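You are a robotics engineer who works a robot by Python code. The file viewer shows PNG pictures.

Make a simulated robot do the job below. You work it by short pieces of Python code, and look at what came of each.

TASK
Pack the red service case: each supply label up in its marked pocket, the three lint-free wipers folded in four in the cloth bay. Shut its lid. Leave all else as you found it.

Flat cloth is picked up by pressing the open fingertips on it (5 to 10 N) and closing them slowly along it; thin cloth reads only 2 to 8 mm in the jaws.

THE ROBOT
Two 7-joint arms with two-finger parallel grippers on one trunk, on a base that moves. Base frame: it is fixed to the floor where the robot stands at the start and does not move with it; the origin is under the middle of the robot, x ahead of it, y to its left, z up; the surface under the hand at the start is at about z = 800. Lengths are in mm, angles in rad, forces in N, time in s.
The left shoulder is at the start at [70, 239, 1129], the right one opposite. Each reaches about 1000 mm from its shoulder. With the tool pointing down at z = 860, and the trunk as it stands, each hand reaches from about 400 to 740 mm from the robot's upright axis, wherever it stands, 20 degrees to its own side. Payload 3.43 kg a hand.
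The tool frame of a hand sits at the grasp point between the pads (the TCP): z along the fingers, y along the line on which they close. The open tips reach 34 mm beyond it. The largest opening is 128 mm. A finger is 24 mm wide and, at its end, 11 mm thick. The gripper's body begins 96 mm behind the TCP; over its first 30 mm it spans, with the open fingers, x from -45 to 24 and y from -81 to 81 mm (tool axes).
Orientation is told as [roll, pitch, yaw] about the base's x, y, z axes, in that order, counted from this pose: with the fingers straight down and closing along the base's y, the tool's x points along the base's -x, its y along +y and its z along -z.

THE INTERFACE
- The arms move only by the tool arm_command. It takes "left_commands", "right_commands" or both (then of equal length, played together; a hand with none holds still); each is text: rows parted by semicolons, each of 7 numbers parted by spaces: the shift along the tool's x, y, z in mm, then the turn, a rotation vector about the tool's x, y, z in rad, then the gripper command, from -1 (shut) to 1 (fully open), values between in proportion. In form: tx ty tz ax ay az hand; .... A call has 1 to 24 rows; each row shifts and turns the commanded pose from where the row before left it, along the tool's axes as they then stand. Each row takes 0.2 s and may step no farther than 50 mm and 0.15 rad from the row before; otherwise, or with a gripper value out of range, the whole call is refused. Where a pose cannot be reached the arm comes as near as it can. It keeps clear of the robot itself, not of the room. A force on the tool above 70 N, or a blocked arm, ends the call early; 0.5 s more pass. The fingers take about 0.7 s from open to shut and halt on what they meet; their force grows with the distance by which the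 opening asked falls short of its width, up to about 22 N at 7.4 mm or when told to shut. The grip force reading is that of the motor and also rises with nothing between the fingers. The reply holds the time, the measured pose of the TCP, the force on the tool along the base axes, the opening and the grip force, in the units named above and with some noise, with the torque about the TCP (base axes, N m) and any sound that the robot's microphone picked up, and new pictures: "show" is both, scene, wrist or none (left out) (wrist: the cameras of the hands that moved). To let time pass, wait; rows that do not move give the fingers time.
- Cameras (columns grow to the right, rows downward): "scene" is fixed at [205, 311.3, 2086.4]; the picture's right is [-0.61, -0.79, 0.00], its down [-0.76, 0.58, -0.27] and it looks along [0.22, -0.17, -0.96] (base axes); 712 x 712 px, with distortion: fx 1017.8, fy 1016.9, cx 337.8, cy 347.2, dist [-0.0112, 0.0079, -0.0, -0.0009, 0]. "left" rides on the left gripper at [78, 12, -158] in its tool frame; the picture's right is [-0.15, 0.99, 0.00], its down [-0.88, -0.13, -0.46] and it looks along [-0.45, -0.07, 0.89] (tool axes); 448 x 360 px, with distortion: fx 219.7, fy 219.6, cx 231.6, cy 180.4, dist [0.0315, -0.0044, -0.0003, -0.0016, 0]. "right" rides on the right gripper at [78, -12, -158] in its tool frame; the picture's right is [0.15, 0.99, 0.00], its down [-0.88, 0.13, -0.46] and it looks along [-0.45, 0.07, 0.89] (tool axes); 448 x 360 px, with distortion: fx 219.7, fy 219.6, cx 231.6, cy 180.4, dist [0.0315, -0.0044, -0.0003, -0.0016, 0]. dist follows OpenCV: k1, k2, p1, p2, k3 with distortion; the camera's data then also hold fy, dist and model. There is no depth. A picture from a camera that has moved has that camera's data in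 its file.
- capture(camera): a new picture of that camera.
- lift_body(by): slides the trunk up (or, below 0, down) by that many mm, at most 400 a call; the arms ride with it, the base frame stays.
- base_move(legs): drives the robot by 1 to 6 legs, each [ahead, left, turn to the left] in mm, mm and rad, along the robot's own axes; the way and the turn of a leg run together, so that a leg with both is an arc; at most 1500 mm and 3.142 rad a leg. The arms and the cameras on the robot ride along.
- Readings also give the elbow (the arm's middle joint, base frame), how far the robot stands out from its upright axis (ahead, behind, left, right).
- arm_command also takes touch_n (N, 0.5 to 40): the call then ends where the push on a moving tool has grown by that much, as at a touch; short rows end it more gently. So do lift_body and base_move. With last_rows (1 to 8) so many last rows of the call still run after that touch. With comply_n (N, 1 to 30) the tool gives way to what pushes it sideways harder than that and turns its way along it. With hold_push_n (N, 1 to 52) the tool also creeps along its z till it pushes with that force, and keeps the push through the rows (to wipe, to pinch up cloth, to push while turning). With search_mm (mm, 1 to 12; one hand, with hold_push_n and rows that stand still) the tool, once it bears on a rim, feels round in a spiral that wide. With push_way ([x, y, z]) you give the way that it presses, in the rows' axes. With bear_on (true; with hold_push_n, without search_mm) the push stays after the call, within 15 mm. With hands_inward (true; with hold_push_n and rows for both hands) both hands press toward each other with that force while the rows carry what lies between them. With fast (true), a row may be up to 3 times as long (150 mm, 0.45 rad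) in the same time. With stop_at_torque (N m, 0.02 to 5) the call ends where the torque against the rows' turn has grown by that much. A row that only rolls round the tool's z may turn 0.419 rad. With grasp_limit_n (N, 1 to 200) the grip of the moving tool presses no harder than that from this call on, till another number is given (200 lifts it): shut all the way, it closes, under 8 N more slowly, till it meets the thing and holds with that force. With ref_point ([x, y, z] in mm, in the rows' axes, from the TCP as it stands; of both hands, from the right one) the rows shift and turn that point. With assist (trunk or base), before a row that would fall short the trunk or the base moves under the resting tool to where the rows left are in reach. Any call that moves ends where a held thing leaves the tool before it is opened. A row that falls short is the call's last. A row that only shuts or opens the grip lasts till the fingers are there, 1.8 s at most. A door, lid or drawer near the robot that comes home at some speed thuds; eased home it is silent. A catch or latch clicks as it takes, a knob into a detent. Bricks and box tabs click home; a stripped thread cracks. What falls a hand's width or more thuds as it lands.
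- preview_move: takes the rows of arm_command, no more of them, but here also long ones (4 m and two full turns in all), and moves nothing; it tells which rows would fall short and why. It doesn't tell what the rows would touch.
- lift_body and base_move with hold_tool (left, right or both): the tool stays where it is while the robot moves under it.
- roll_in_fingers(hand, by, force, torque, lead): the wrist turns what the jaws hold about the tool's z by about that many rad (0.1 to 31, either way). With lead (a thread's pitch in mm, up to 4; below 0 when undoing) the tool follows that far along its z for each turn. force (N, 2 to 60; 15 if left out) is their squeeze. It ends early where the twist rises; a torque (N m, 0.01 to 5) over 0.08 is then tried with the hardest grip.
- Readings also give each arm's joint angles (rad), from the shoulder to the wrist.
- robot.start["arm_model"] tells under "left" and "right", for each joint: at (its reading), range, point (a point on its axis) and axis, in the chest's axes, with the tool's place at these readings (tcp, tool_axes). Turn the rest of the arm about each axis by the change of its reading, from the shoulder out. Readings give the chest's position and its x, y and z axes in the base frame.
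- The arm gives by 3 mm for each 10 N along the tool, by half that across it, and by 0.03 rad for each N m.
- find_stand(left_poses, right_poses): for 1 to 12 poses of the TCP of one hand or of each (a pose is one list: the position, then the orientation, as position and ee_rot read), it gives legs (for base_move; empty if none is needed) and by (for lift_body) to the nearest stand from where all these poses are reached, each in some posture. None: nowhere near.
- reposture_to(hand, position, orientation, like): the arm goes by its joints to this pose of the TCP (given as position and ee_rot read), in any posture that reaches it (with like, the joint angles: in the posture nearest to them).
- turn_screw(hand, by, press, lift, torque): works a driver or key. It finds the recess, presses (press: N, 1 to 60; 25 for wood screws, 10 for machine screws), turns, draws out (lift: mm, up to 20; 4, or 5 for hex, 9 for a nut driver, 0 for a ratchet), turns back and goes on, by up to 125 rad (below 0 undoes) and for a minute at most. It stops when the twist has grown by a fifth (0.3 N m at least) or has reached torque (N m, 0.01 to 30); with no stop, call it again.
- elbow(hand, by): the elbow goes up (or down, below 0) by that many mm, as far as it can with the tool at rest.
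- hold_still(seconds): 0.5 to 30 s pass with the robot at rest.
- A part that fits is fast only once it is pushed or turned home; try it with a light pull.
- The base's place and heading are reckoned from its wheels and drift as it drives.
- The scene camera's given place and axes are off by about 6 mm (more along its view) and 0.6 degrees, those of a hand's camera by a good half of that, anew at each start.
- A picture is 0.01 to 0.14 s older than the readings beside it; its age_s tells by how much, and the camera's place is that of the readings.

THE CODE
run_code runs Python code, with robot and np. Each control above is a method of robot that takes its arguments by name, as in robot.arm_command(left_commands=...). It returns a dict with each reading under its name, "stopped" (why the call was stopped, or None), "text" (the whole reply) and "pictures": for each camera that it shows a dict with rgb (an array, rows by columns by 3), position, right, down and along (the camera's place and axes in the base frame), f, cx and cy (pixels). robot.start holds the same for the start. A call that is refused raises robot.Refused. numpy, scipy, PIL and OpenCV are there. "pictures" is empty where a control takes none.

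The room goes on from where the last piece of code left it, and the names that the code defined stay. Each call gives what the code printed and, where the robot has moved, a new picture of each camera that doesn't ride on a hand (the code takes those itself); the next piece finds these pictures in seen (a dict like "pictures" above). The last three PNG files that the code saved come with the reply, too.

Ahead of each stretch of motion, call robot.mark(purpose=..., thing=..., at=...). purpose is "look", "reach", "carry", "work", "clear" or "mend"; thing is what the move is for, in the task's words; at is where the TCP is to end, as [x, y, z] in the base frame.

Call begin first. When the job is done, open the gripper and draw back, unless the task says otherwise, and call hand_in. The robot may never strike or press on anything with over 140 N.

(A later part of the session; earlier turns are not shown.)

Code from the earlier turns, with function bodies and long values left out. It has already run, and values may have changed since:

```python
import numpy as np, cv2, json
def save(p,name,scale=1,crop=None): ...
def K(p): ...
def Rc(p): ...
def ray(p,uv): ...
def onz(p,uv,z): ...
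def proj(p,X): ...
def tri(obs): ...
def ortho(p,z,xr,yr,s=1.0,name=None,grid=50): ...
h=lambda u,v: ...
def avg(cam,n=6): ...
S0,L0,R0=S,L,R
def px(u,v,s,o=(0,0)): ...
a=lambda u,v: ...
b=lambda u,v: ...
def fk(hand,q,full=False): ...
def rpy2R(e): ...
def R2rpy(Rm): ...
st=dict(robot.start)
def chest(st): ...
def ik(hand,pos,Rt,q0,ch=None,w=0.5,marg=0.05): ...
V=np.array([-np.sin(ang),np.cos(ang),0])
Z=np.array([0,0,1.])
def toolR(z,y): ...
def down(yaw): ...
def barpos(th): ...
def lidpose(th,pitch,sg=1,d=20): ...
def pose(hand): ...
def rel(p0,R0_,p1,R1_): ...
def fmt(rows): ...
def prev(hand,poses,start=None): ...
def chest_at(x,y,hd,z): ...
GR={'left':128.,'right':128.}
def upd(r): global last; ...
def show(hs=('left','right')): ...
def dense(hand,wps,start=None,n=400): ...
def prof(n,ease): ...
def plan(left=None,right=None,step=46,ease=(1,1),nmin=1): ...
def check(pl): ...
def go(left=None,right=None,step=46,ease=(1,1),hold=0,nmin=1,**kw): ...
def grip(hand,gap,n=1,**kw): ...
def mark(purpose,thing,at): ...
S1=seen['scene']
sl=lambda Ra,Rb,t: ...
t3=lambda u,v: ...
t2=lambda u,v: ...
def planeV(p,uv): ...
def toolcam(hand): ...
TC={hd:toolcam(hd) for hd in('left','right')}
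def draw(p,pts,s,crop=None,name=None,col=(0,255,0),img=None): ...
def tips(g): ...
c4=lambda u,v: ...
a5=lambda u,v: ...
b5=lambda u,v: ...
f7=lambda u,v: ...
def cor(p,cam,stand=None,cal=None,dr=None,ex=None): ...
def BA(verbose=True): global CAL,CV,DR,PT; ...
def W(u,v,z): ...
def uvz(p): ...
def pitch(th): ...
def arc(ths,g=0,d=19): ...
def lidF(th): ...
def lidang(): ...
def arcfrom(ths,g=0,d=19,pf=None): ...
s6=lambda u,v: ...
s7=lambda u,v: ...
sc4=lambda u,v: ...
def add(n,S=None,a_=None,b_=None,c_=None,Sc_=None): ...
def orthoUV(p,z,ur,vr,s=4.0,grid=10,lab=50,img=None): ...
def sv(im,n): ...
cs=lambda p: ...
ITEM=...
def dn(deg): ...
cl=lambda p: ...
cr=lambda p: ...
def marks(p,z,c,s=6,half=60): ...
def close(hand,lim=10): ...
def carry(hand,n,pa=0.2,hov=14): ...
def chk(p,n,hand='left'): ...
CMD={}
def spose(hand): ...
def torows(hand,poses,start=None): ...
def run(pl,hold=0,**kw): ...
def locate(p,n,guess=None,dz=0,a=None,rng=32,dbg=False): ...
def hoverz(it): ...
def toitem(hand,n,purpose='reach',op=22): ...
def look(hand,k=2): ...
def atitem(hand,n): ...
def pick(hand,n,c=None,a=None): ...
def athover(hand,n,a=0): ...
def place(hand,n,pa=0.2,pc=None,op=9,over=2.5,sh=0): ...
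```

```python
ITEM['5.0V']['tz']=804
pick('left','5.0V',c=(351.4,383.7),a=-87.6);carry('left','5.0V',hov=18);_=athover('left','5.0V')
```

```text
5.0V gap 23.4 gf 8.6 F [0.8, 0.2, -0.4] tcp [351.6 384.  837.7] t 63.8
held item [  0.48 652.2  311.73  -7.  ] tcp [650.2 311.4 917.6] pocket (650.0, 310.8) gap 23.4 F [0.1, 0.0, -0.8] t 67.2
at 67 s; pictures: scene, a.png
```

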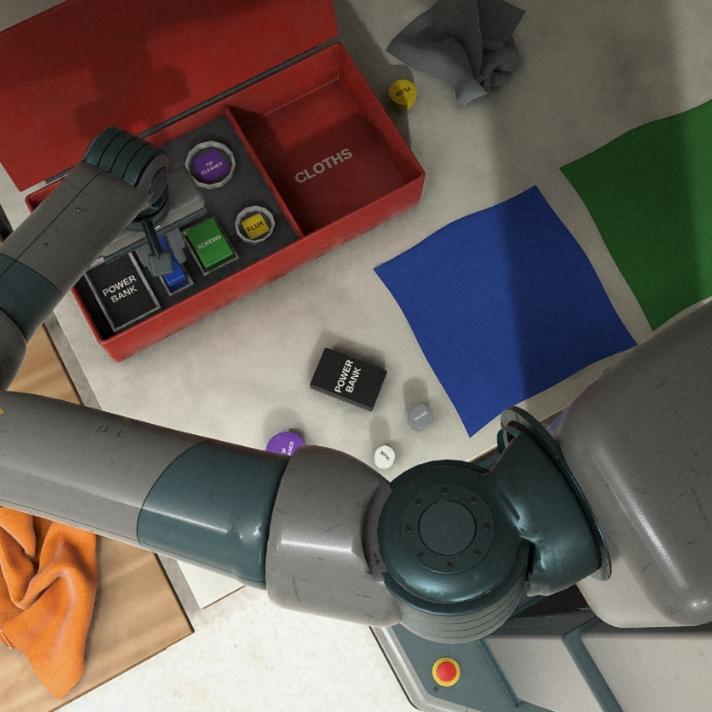

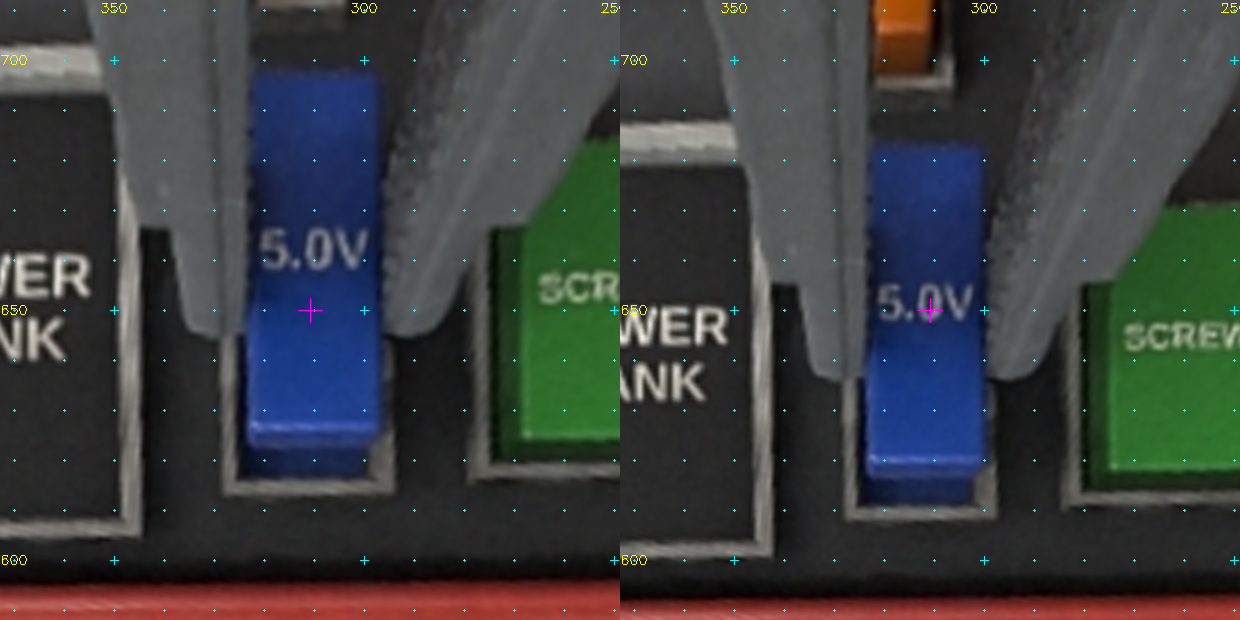

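```python
def place(hand,n,pa=0.2,pc=None,op=9,over=2.5,sh=0):
    it=ITEM[n];p,Rt=pose(hand);c=uvz(p);r=it['held'];pc=np.array(it['p'] if pc is None else pc)
    t=c[:2]+pc-r[1:3];zf=max(it['pg'][2]+60,902.3)
    Rp=dn(pa)
    r=go(**{hand:[(W(*t,zf+9),Rp),(W(*t,zf-over),Rp)]},step=7,touch_n=3.5)
    c=uvz(pose(hand)[0]);print('down at',c,'expected z',zf,'F',st[hand+'_ft_force'])
    if c[2]>zf+2.2: raise RuntimeError('stopped high')
    g=it['g']+op;p,Rt=spose(hand)
    mark('clear',n,p+Z*45)
    run({hand:[(p,Rt,g),(p+V*sh,Rt,g),(p+V*sh,Rt,g)]})
    print('opened',st[hand+'_finger_gap'],st[hand+'_ft_force'])
    if st[hand+'_finger_gap']<it['g']+3: raise RuntimeError('not open')
ITEM['5.0V']['held']=np.array([1,651.2,311.6,0])
place('left','5.0V')
ITEM['POWER BANK']['tz']=808
toitem('left','POWER BANK');show(['left']);atitem('left','POWER BANK')
```

```text
STOP stopped in row 4 (left hand): the force on the tool changed by as much as was asked; the commanded pose now li
down at [649.2 311.  902.3] expected z 902.3 F [-0.1, -0.1, -0.3]
opened 32.4 [0.5, 0.8, -0.3]
left [440.9, 107.9, 863.4] [0.002, -0.004, 0.539] F [0.4, -0.2, -0.8] T [0.04, 0.07, 0.02] gap 76.8 gf 0.1 q [1.007, 0.716, -1.854, 2.293, 0.803, -1.412, 2.405] el [508.0, 428.0, 1178.0]
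t 72.4 stopped None []
seen [  0.91 419.   174.27  39.5 ] expected [420.  174.6] 39.5 tcp [419.2 174.1 863.4]
at 72 s; pictures: scene, a.png
```

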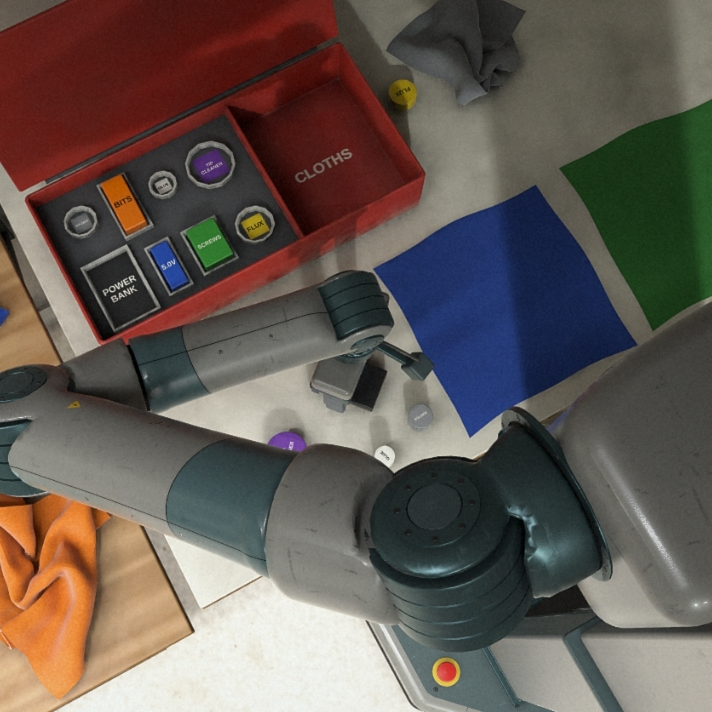

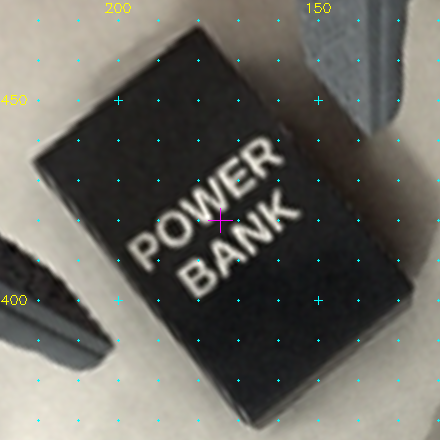

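```python
tc=cor(TC['left'],'left')
for uv in [(437,307),(477,304),(424,346),(482,342),(412,351),(491,340),(383,490),(513,477)]:
    o,d=ray(tc,t2(*uv));print((o+d*(11.5-o[0])/d[0]).round(1),end=' ')
print()
pick('left','POWER BANK');carry('left','POWER BANK');_=athover('left','POWER BANK')
```

```text
[11.5 -7.  34.9] [11.5 11.3 31.1] [ 11.5 -10.   -5.9] [11.5 11.8 -9.5] [ 11.5 -14.3  -8.8] [11.5 15.2 -8.9] [ 11.5 -13.6 -80.3] [ 11.5  15.6 -81.2] 
POWER BANK gap 55.8 gf 8.2 F [0.8, 0.4, 1.9] tcp [419.  174.2 842.4] t 75.1
held item [  0.88 652.43 380.97   1.  ] tcp [653.1 380.3 914.8] pocket (653.2, 378.0) gap 55.8 F [-0.2, 0.3, -2.1] t 77.9
at 78 s; pictures: scene, a.png
```

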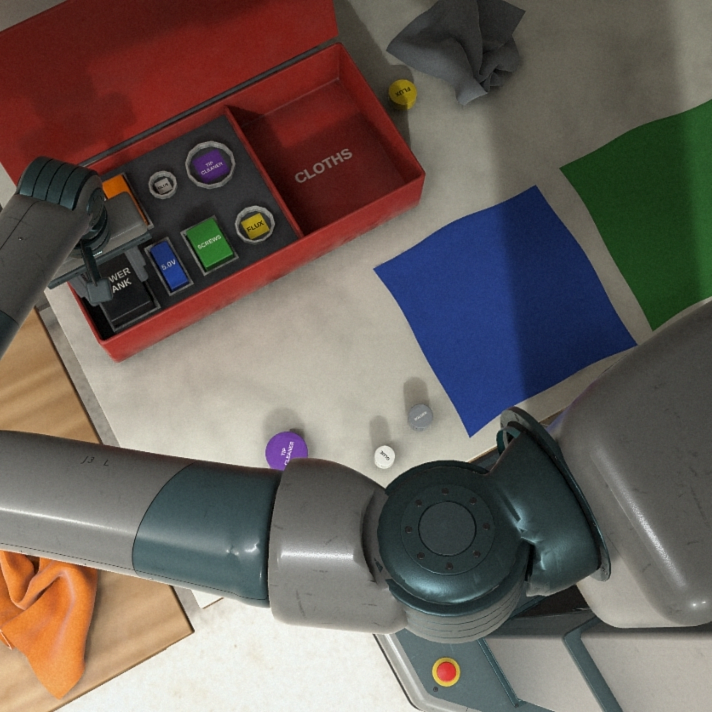

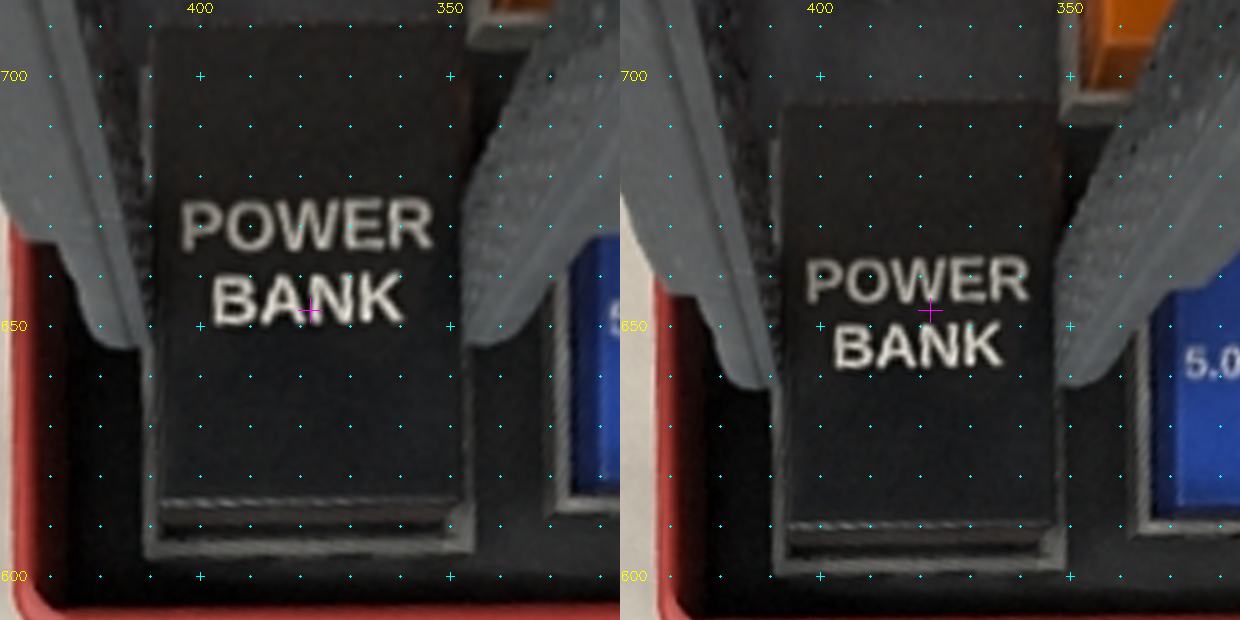

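```python
place('left','POWER BANK',pa=0,op=8)
upd(robot.lift_body(by=75));CMD.clear()
def toitem(hand,n,purpose='reach',op=22,zt=960):
    it=ITEM[n];p,Rt=pose(hand);c=uvz(p);Rg=dn(it['a']);A_=np.array(c[:2]);B_=np.array(it['c']);g=it['w']+op
    mark(purpose,n,W(*it['c'],it['tz']+34))
    tw=np.clip((c[0]-560)/(c[0]-B_[0]),.3,.75)
    wps=[(W(*A_,945),Rt,GR[hand])] if c[2]<940 else []
    wps+=[(W(*(A_+(B_-A_)*tw*.5),max(968,min(c[2],1000))),sl(Rt,Rg,.25),g),(W(*(A_+(B_-A_)*max(tw,.55)),952),sl(Rt,Rg,.7),g),(W(*B_,hoverz(it)+14),Rg,g),(W(*B_,hoverz(it)),Rg,g)]
    return go(**{hand:wps})
toitem('left','TIP CLEANER');show(['left']);atitem('left','TIP CLEANER')
```

```text
STOP stopped in row 4 (left hand): the force on the tool changed by as much as was asked; the commanded pose now li
down at [654.3 377.4 902.5] expected z 902.4 F [0.3, -0.2, -2.1]
opened 63.8 [-0.2, -0.4, -0.3]
left [411.9, 231.4, 869.3] [0.002, 0.004, -0.159] F [0.3, -0.2, -0.1] T [0.04, 0.05, 0.01] gap 74.8 gf 0.1 q [0.885, 0.99, -1.969, 2.229, 0.59, -1.15, 1.55] el [430.0, 526.0, 1270.0]
t 84.5 stopped None []
seen [  0.77 370.63 291.03   1.  ] expected [372.3 290.7] 0 tcp [371.7 291.7 869.3]
at 84 s; pictures: scene, a.png
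```

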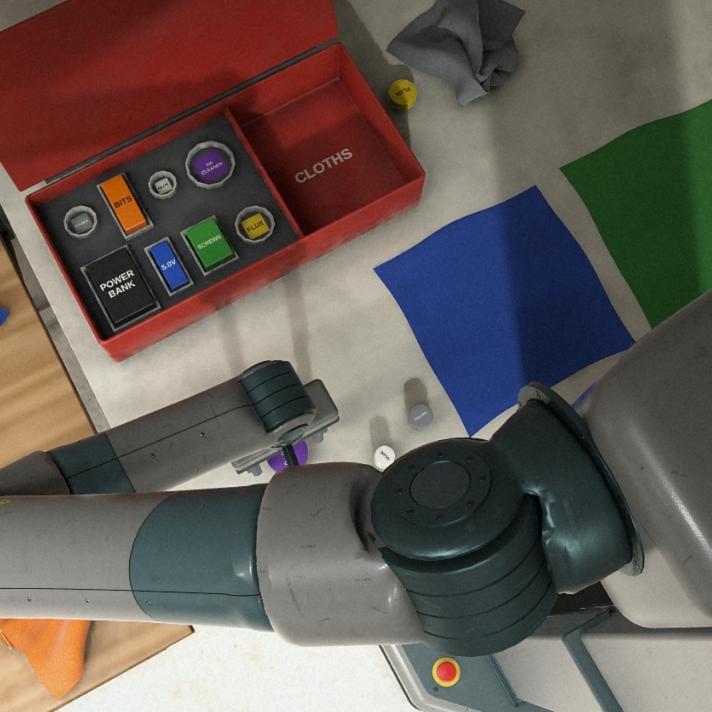

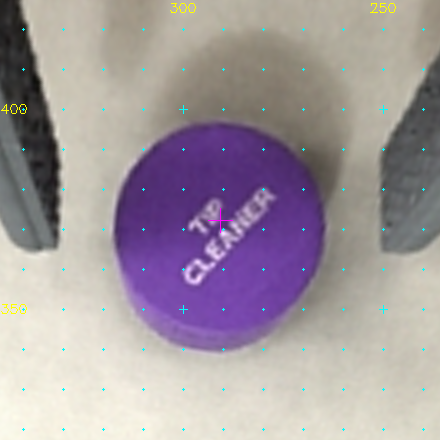

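```python
pick('left','TIP CLEANER');carry('left','TIP CLEANER');_=athover('left','TIP CLEANER')
```

```text
TIP CLEANER gap 52.2 gf 8.7 F [-0.2, -0.3, -1.1] tcp [371.1 291.  843.5] t 87.5
held item [  0.68 752.   198.3    0.  ] tcp [752.  198.3 916.3] pocket (752.3, 199.4) gap 52.2 F [0.8, -0.2, -1.1] t 90.6
at 91 s; pictures: scene, a.png
```

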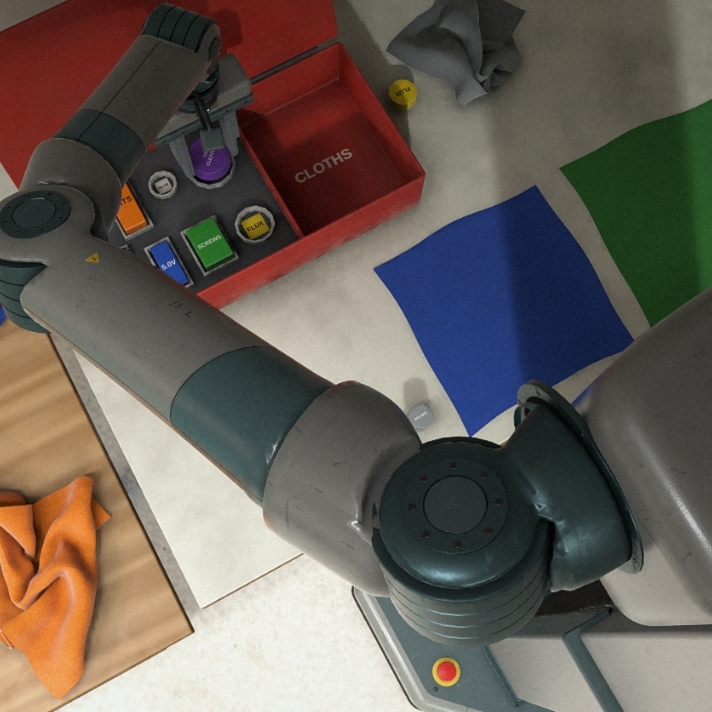

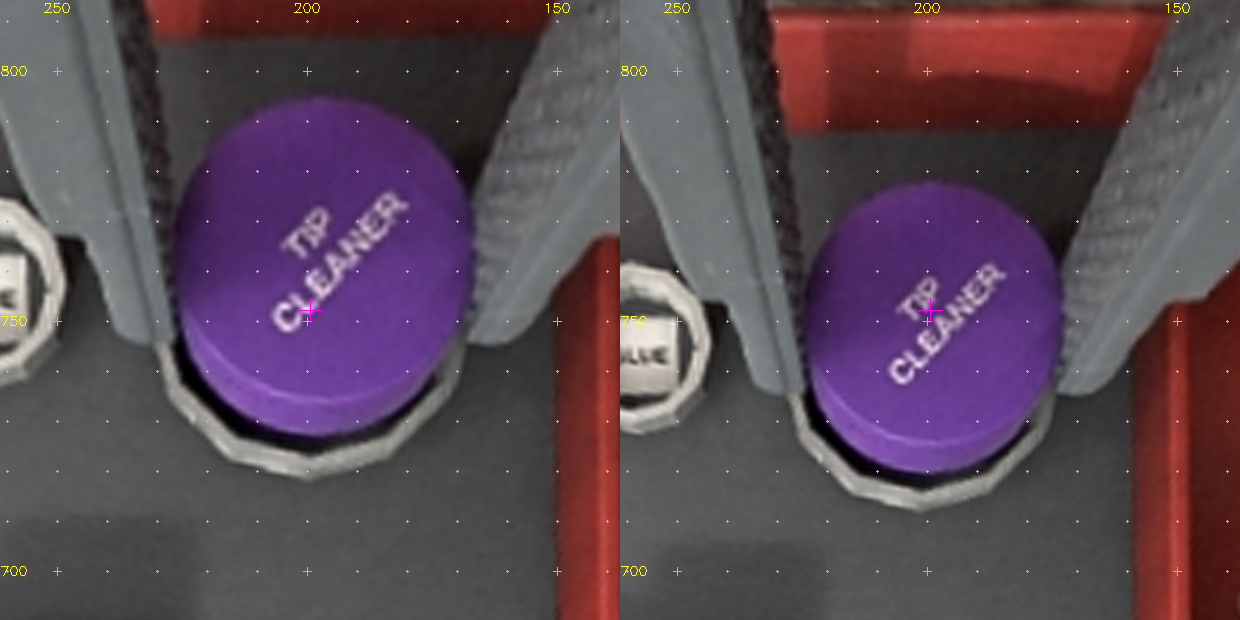

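```python
place('left','TIP CLEANER')
toitem('left','GLUE');show(['left']);atitem('left','GLUE')
Lg=look('left');save(Lg,'b.png',2)
```

```text
STOP stopped in row 4 (left hand): the force on the tool changed by as much as was asked; the commanded pose now li
down at [752.1 199.4 903.7] expected z 903.5 F [-0.5, -0.2, 0.5]
opened 61.2 [-0.4, -0.3, -0.4]
left [333.6, 136.4, 873.4] [0.0, -0.002, -0.157] F [-0.3, 0.2, -0.8] T [-0.04, -0.07, 0.02] gap 48.2 gf 0.1 q [0.803, 0.714, -2.03, 2.33, 0.461, -1.407, 1.871] el [460.0, 437.0, 1195.0]
t 96.2 stopped None []
seen [  0.79 305.97 184.17   2.  ] expected [308.3 184.5] 0 tcp [308.8 185.8 873.4]
at 96 s; pictures: scene, a.png, b.png
```

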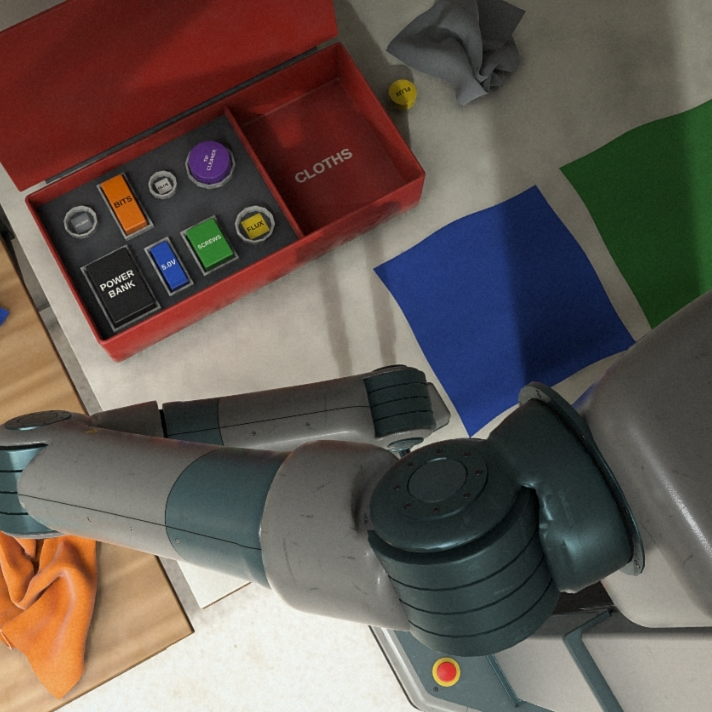

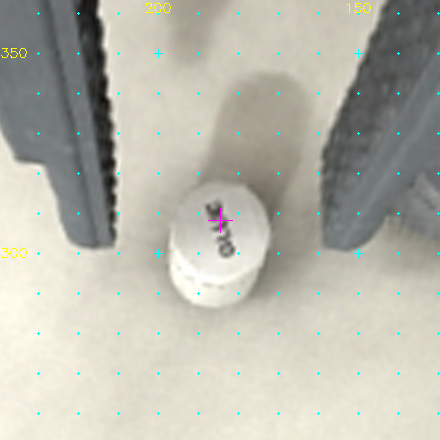

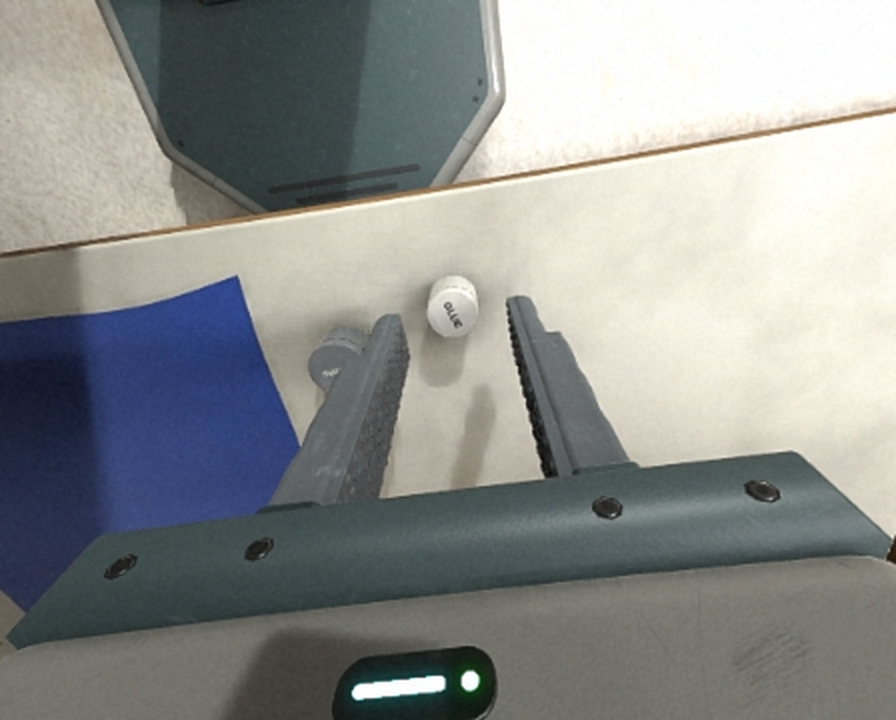

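```python
ITEM['GLUE'].update(top=824.5,w=25)
pick('left','GLUE',c=(307,184.3));carry('left','GLUE');_=athover('left','GLUE')
```

```text
GLUE gap 25.0 gf 6.3 F [-0.4, 0.2, -0.8] tcp [306.9 184.3 844.1] t 98.8
held item [  0.54 756.8  265.63   5.  ] tcp [756.8 265.3 919.3] pocket (756.3, 267.0) gap 24.8 F [0.0, 0.1, -1.4] t 102.0
at 102 s; pictures: scene, a.png
```

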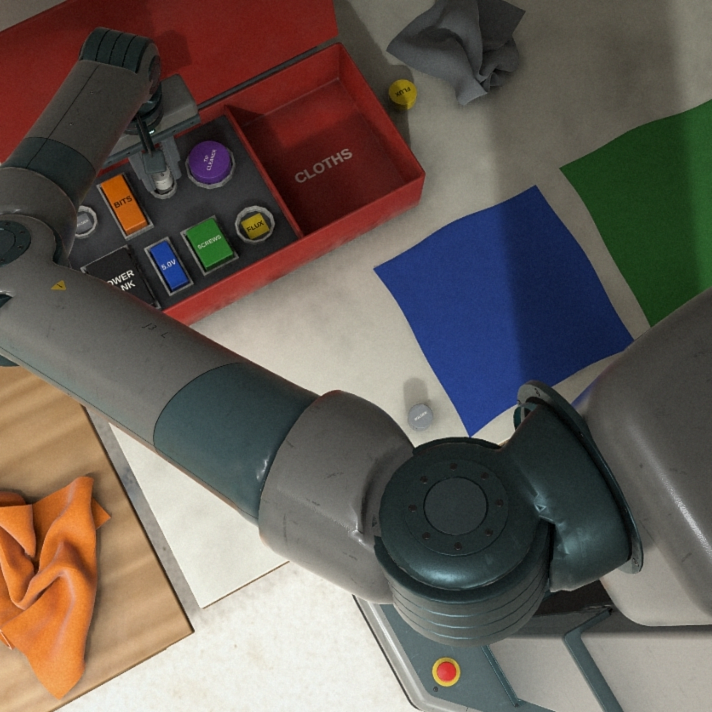

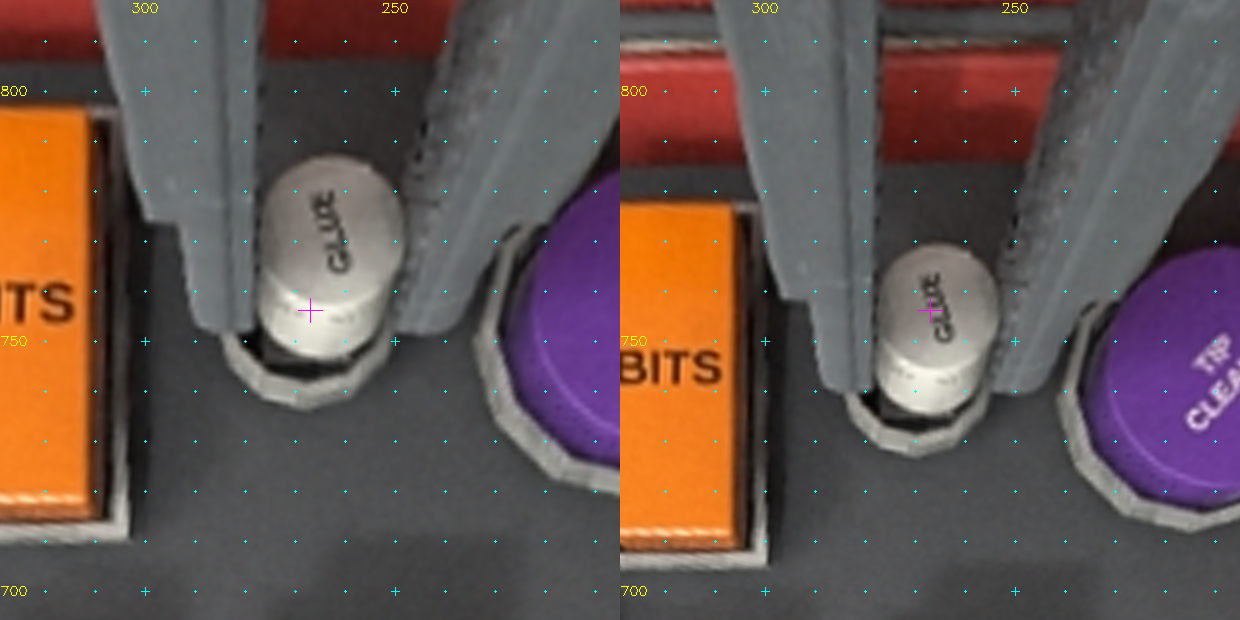

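```python
place('left','GLUE')
ITEM['SOLDER'].update(top=824,c=(330,119.3))
toitem('left','SOLDER');show(['left']);atitem('left','SOLDER')
```

```text
STOP stopped in row 4 (left hand): the force on the tool changed by as much as was asked; the commanded pose now li
down at [756.5 266.5 904.3] expected z 904.1 F [0.5, 0.2, 0.7]
opened 33.8 [0.3, -0.1, -0.7]
left [344.2, 66.4, 870.8] [0.003, 0.005, -0.148] F [0.1, 0.6, -1.0] T [-0.11, 0.0, 0.02] gap 52.8 gf 0.1 q [0.845, 0.52, -2.007, 2.241, 0.574, -1.45, 1.95] el [492.0, 360.0, 1177.0]
t 107.7 stopped None []
seen [  0.55 328.67 117.97   2.  ] expected [330.  119.3] 0 tcp [330.  118.3 870.8]
at 108 s; pictures: scene, a.png
```

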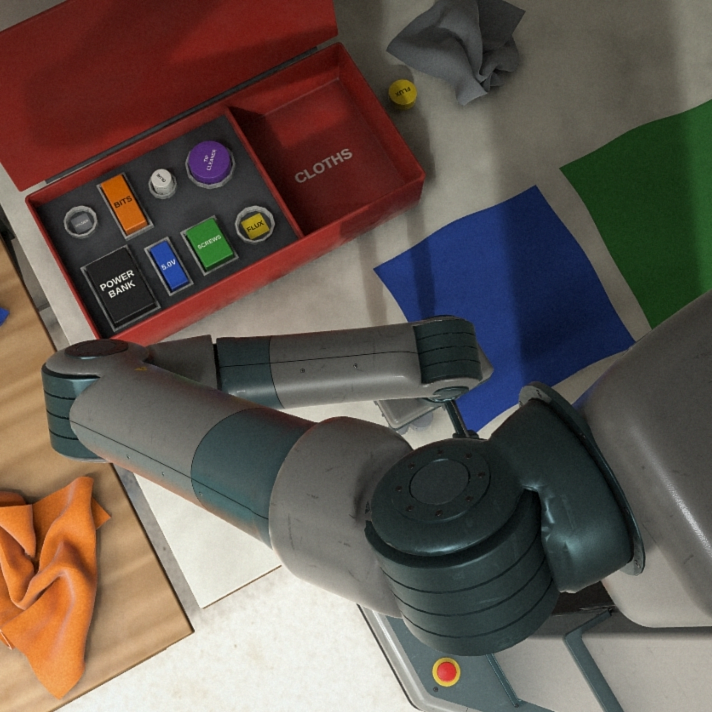

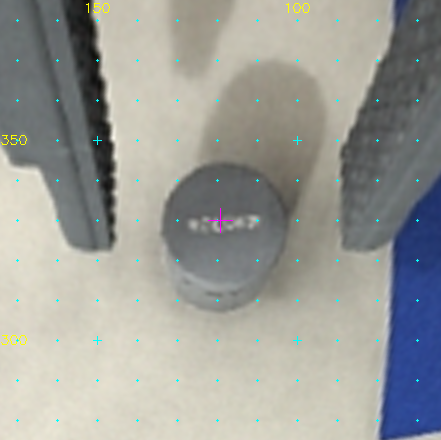

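```python
pick('left','SOLDER',c=(329.3,118.3));Lh=look('left');carry('left','SOLDER');_=athover('left','SOLDER')
```

```text
SOLDER gap 30.8 gf 8.3 F [0.5, 0.5, -0.8] tcp [329.3 119.2 844. ] t 110.5
held item [  0.52 761.33 382.9    7.  ] tcp [761.  382.9 920. ] pocket (760.6, 383.2) gap 30.8 F [0.5, 0.2, -1.7] t 114.2
at 114 s; pictures: scene, a.png
```

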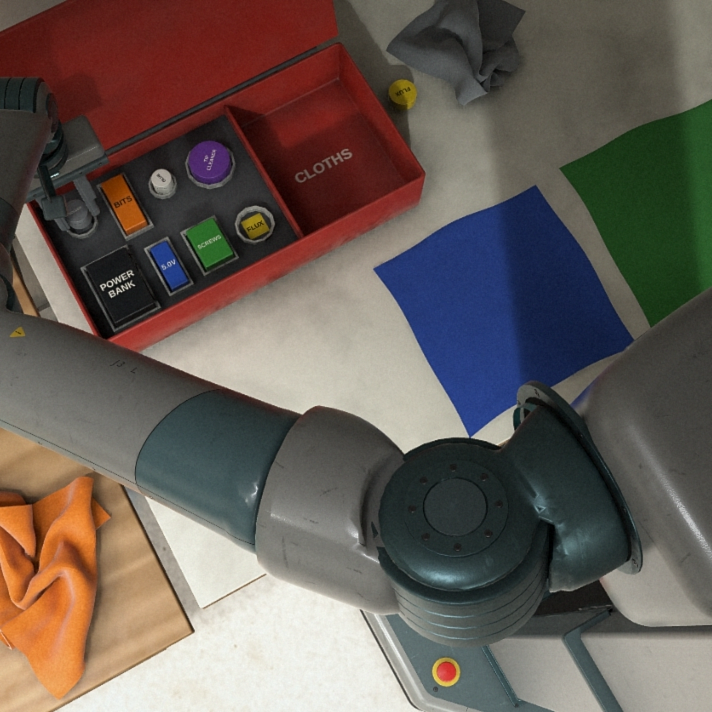

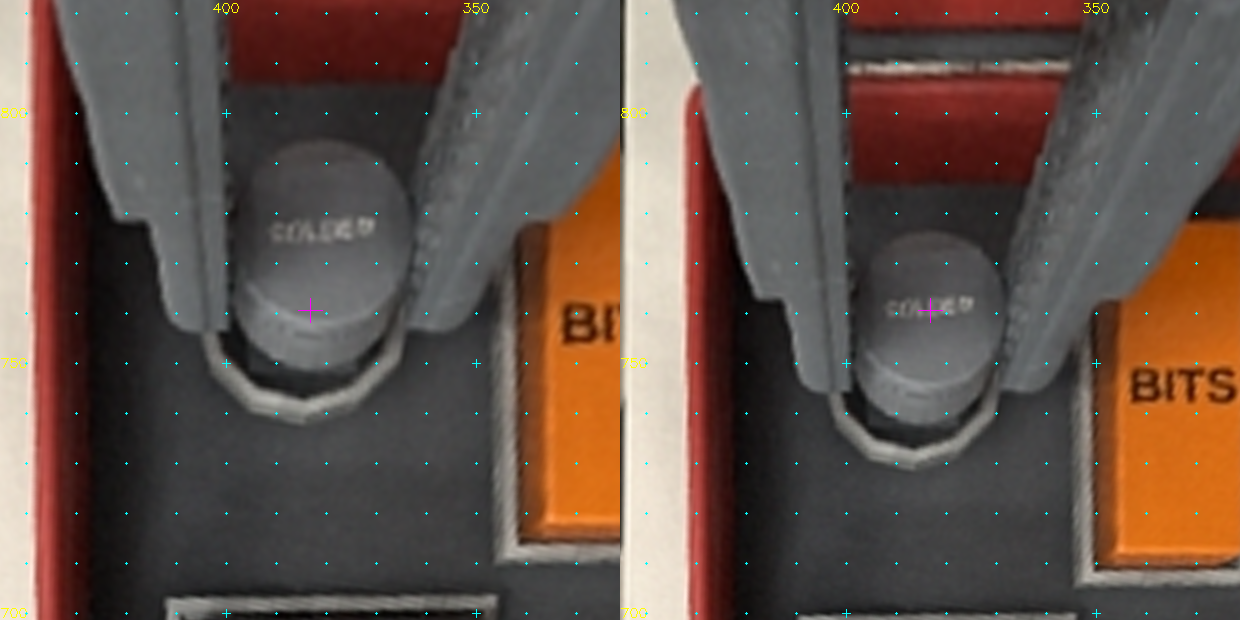

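```python
place('left','SOLDER')
sv(orthoUV(cs(S1),801,(230,600),(-560,110),2.2,grid=25),'a.png')
sv(orthoUV(cs(S0),801,(230,600),(-560,110),2.2,grid=25),'b.png')
Rx=look('right');save(Rx,'c.png',2)
```

```text
STOP stopped in row 5 (left hand): the force on the tool changed by as much as was asked; the commanded pose now li
down at [760.4 383.3 908.4] expected z 904.0 F [0.9, 1.8, -1.9]
Traceback (most recent call last):
  File "code44", line 2, in <module>
    place('left','SOLDER')
    ~~~~~^^^^^^^^^^^^^^^^^
  File "code36", line 8, in place
    if c[2]>zf+2.2: raise RuntimeError('stopped high')
                    ^^^^^^^^^^^^^^^^^^^^^^^^^^^^^^^^^^
RuntimeError: stopped high
at 116 s; pictures: scene
```

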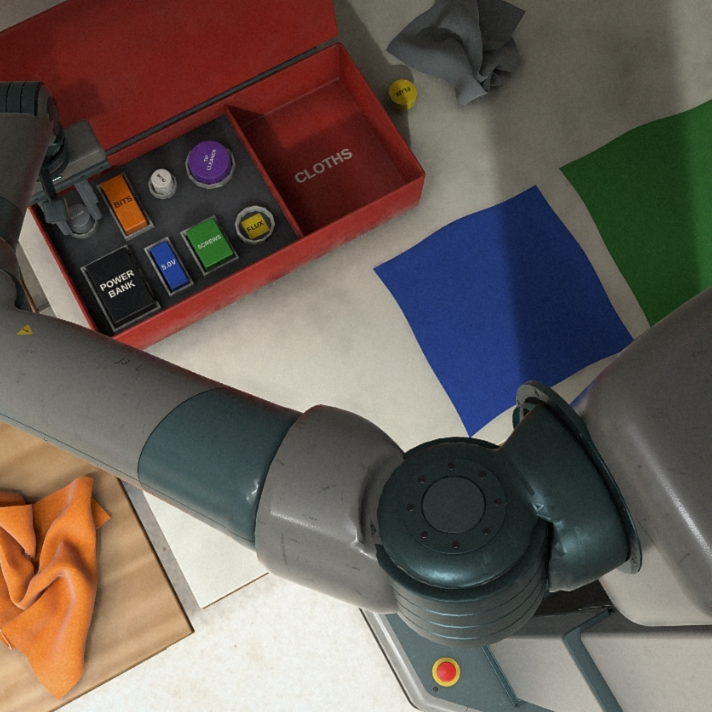

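```python
show(['left']);print(last['text'][:260])
p=athover('left','SOLDER');save(p,'b.png',5,(170,100,290,200))
```

```text
left [810.1, 262.5, 908.4] [0.0, 0.007, -0.15] F [0.9, 1.8, -1.9] T [-0.02, -0.08, -0.02] gap 30.8 gf 8.8 q [1.213, 0.677, -1.775, 1.101, 1.499, -1.066, 0.48] el [549.0, 408.0, 1314.0]
t 115.7 stopped stopped in row 5 (left hand): the force on the tool changed by as much as was asked; the commanded pose now lies on the row's line, as far along as the tool got []
time_s: 115.7
left_position: [810.1, 262.5, 908.4]
left_ee_rot: [0.0, 0.007, -0.15]
left_ft_force: [0.9, 1.8, -1.9]
left_torque: [-0.02, -0.08, -0.02]
left_finger_gap: 30.8
left_grip_force: 8.8
left_joint angles: [1.213, 0.677, -1.775, 1.101, 1.499, -1.066, 0.
held item [  0.54 760.07 383.3    7.  ] tcp [760.4 383.3 908.4] pocket (760.6, 383.2) gap 30.8 F [0.9, 1.8, -1.9] t 115.7
at 116 s; pictures: a.png, b.png
```

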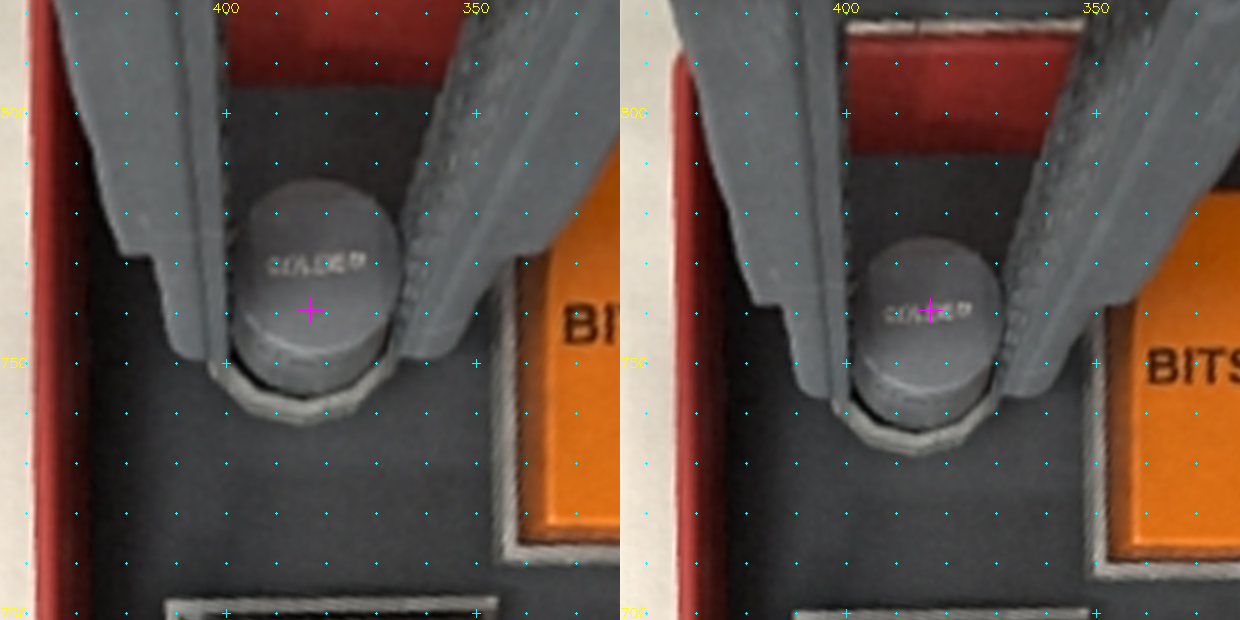

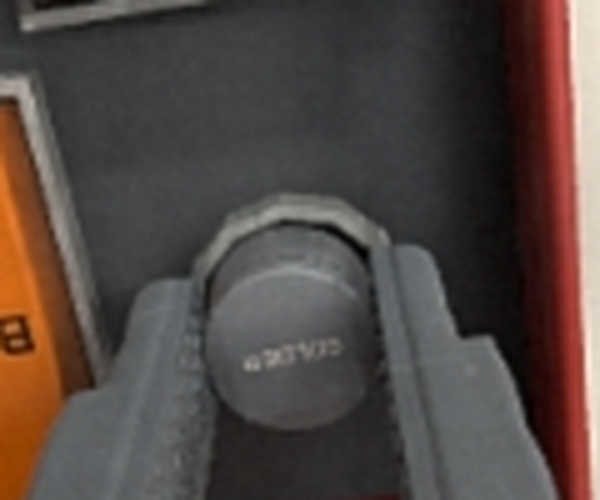

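```python
p,Rt=pose('left')
run({'left':[(p-Z*2.2,Rt,0),(p-Z*4.2,Rt,0)]});show(['left'])
p,Rt=pose('left');mark('clear','SOLDER',p+Z*45)
run({'left':[(p,Rt,40)]*3});show(['left'])
sv(orthoUV(cs(S1),801,(230,600),(-560,110),2.2,grid=25),'a.png')
Rx=look('right');save(Rx,'c.png',2)
```

```text
left [810.2, 262.5, 904.6] [0.0, 0.007, -0.15] F [1.0, 2.0, -0.9] T [0.03, 0.05, -0.01] gap 30.8 gf 8.6 q [1.206, 0.672, -1.772, 1.089, 1.501, -1.063, 0.471] el [549.0, 406.0, 1311.0]
t 116.5 stopped None []
left [809.7, 261.9, 905.1] [-0.002, 0.009, -0.15] F [0.0, 0.3, -1.4] T [-0.07, 0.01, -0.01] gap 39.8 gf 0.0 q [1.206, 0.672, -1.772, 1.091, 1.503, -1.065, 0.471] el [549.0, 406.0, 1311.0]
t 117.4 stopped None []
at 117 s; pictures: scene, a.png, c.png
```

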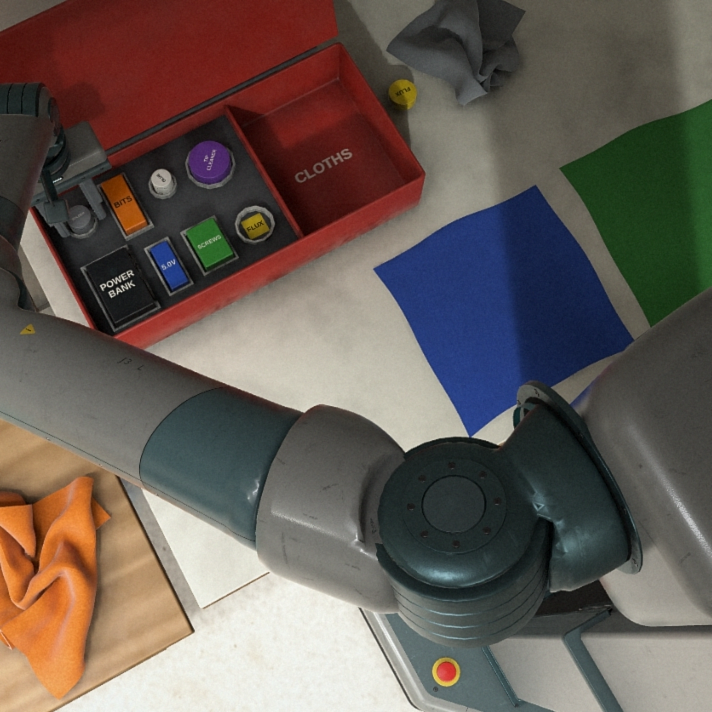

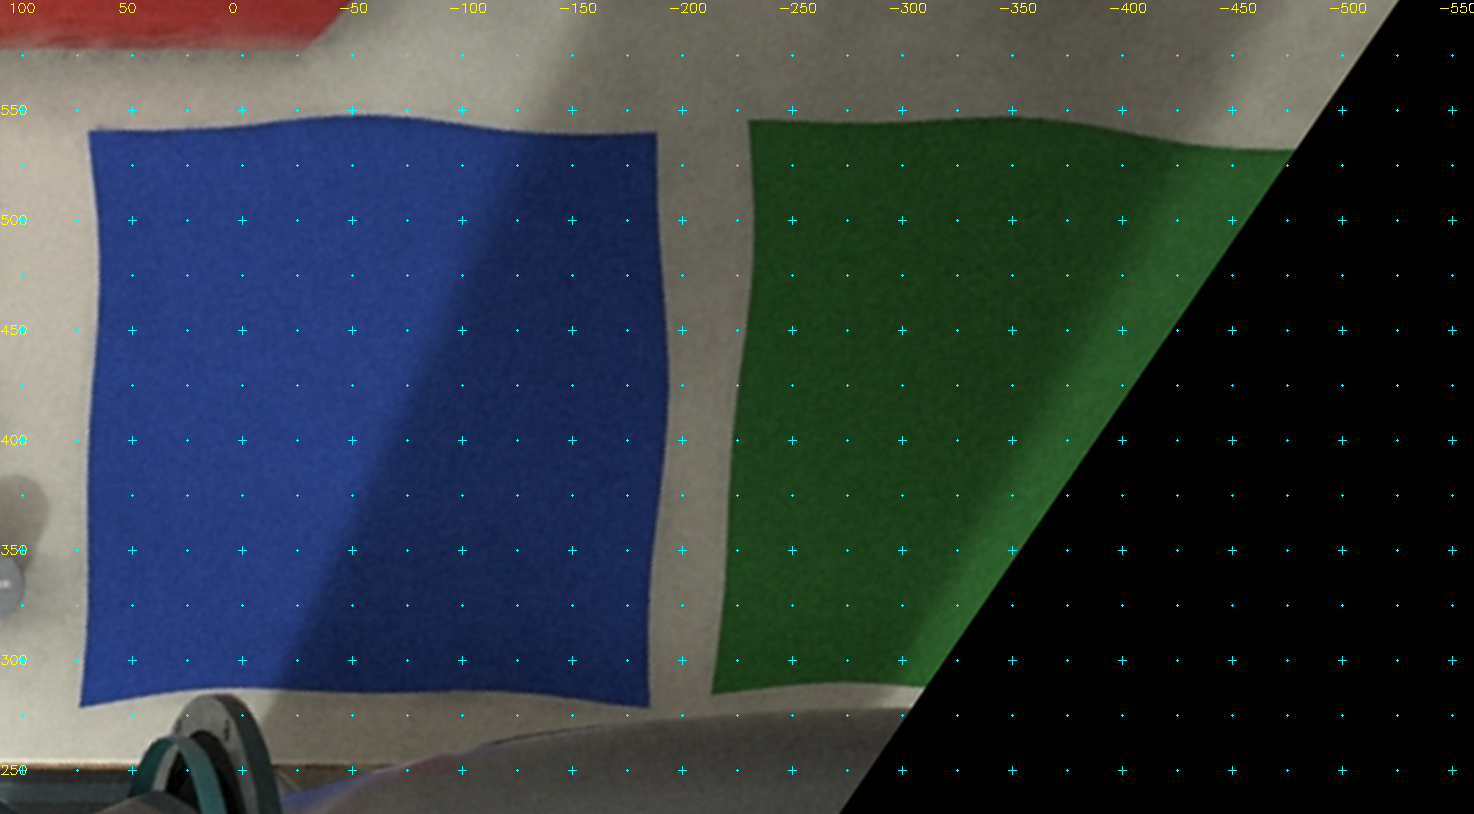

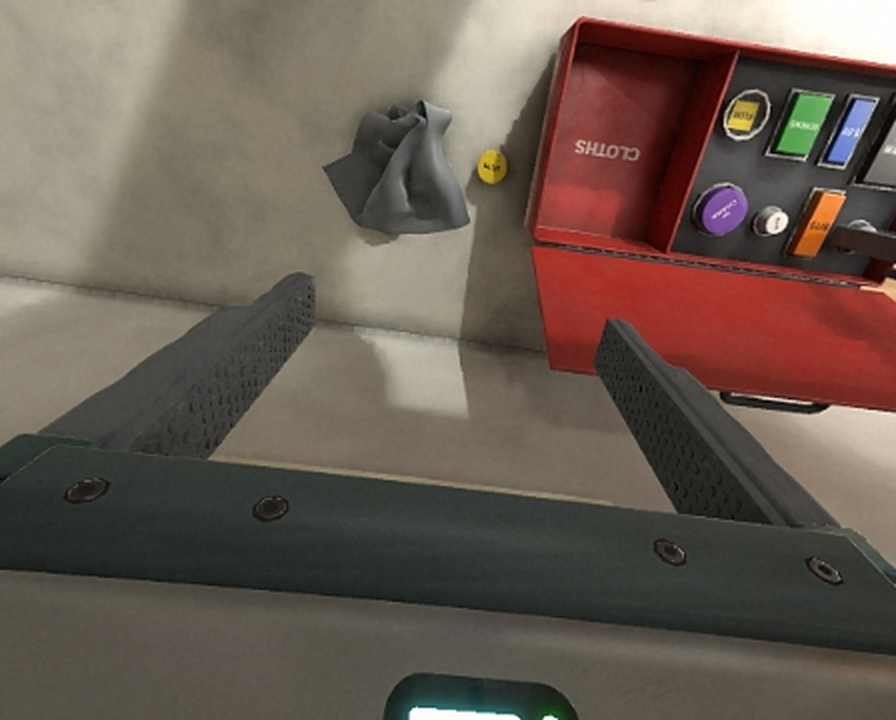

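```python
it=ITEM['FLUX'];it['tz']=808
p,Rt=pose('left');c=uvz(p);pr,Rr=pose('right')
Lw=[(W(c[0],c[1],950),Rt,40),(W(640,320,985),sl(Rt,dn(-90),.25),36),(W(470,180,960),sl(Rt,dn(-90),.7),34),(W(320,60,900),dn(-90),32)]
Rw=[(W(750,-104,1000),dn(0),70),(W(747,-94,905),dn(0),60),(W(747,-94,868),dn(0),58)]
pl=plan(Lw,Rw);print(check(pl))
mark('reach','FLUX',W(747,-94,842))
go(Lw,Rw);show();atitem('right','FLUX')
Rg1=look('right');save(Rg1,'b.png',2);Lq=look('left');save(Lq,'c.png',2)
```

```text
(16, 'every row is in reach')
left [324.7, 11.5, 896.6] [0.007, 0.002, -1.723] F [0.7, 0.3, -1.1] T [-0.04, 0.12, 0.0] gap 30.8 gf 0.0 q [0.995, 0.29, -2.147, 2.258, 0.665, -1.456, 0.635] el [538.0, 260.0, 1201.0]
right [722.1, -208.2, 869.4] [0.002, -0.002, -0.152] F [-0.1, 0.0, 0.3] T [-0.02, -0.02, 0.02] gap 57.0 gf 0.1 q [1.066, 0.262, -1.593, 1.065, -1.944, 1.204, -2.267] el [464.0, -390.0, 1238.0]
t 122.1 stopped None []
seen [  0.8  744.67 -94.    -3.  ] expected [747 -94] 0 tcp [745.5 -95.3 869.4]
at 122 s; pictures: scene, a.png, b.png, c.png
```

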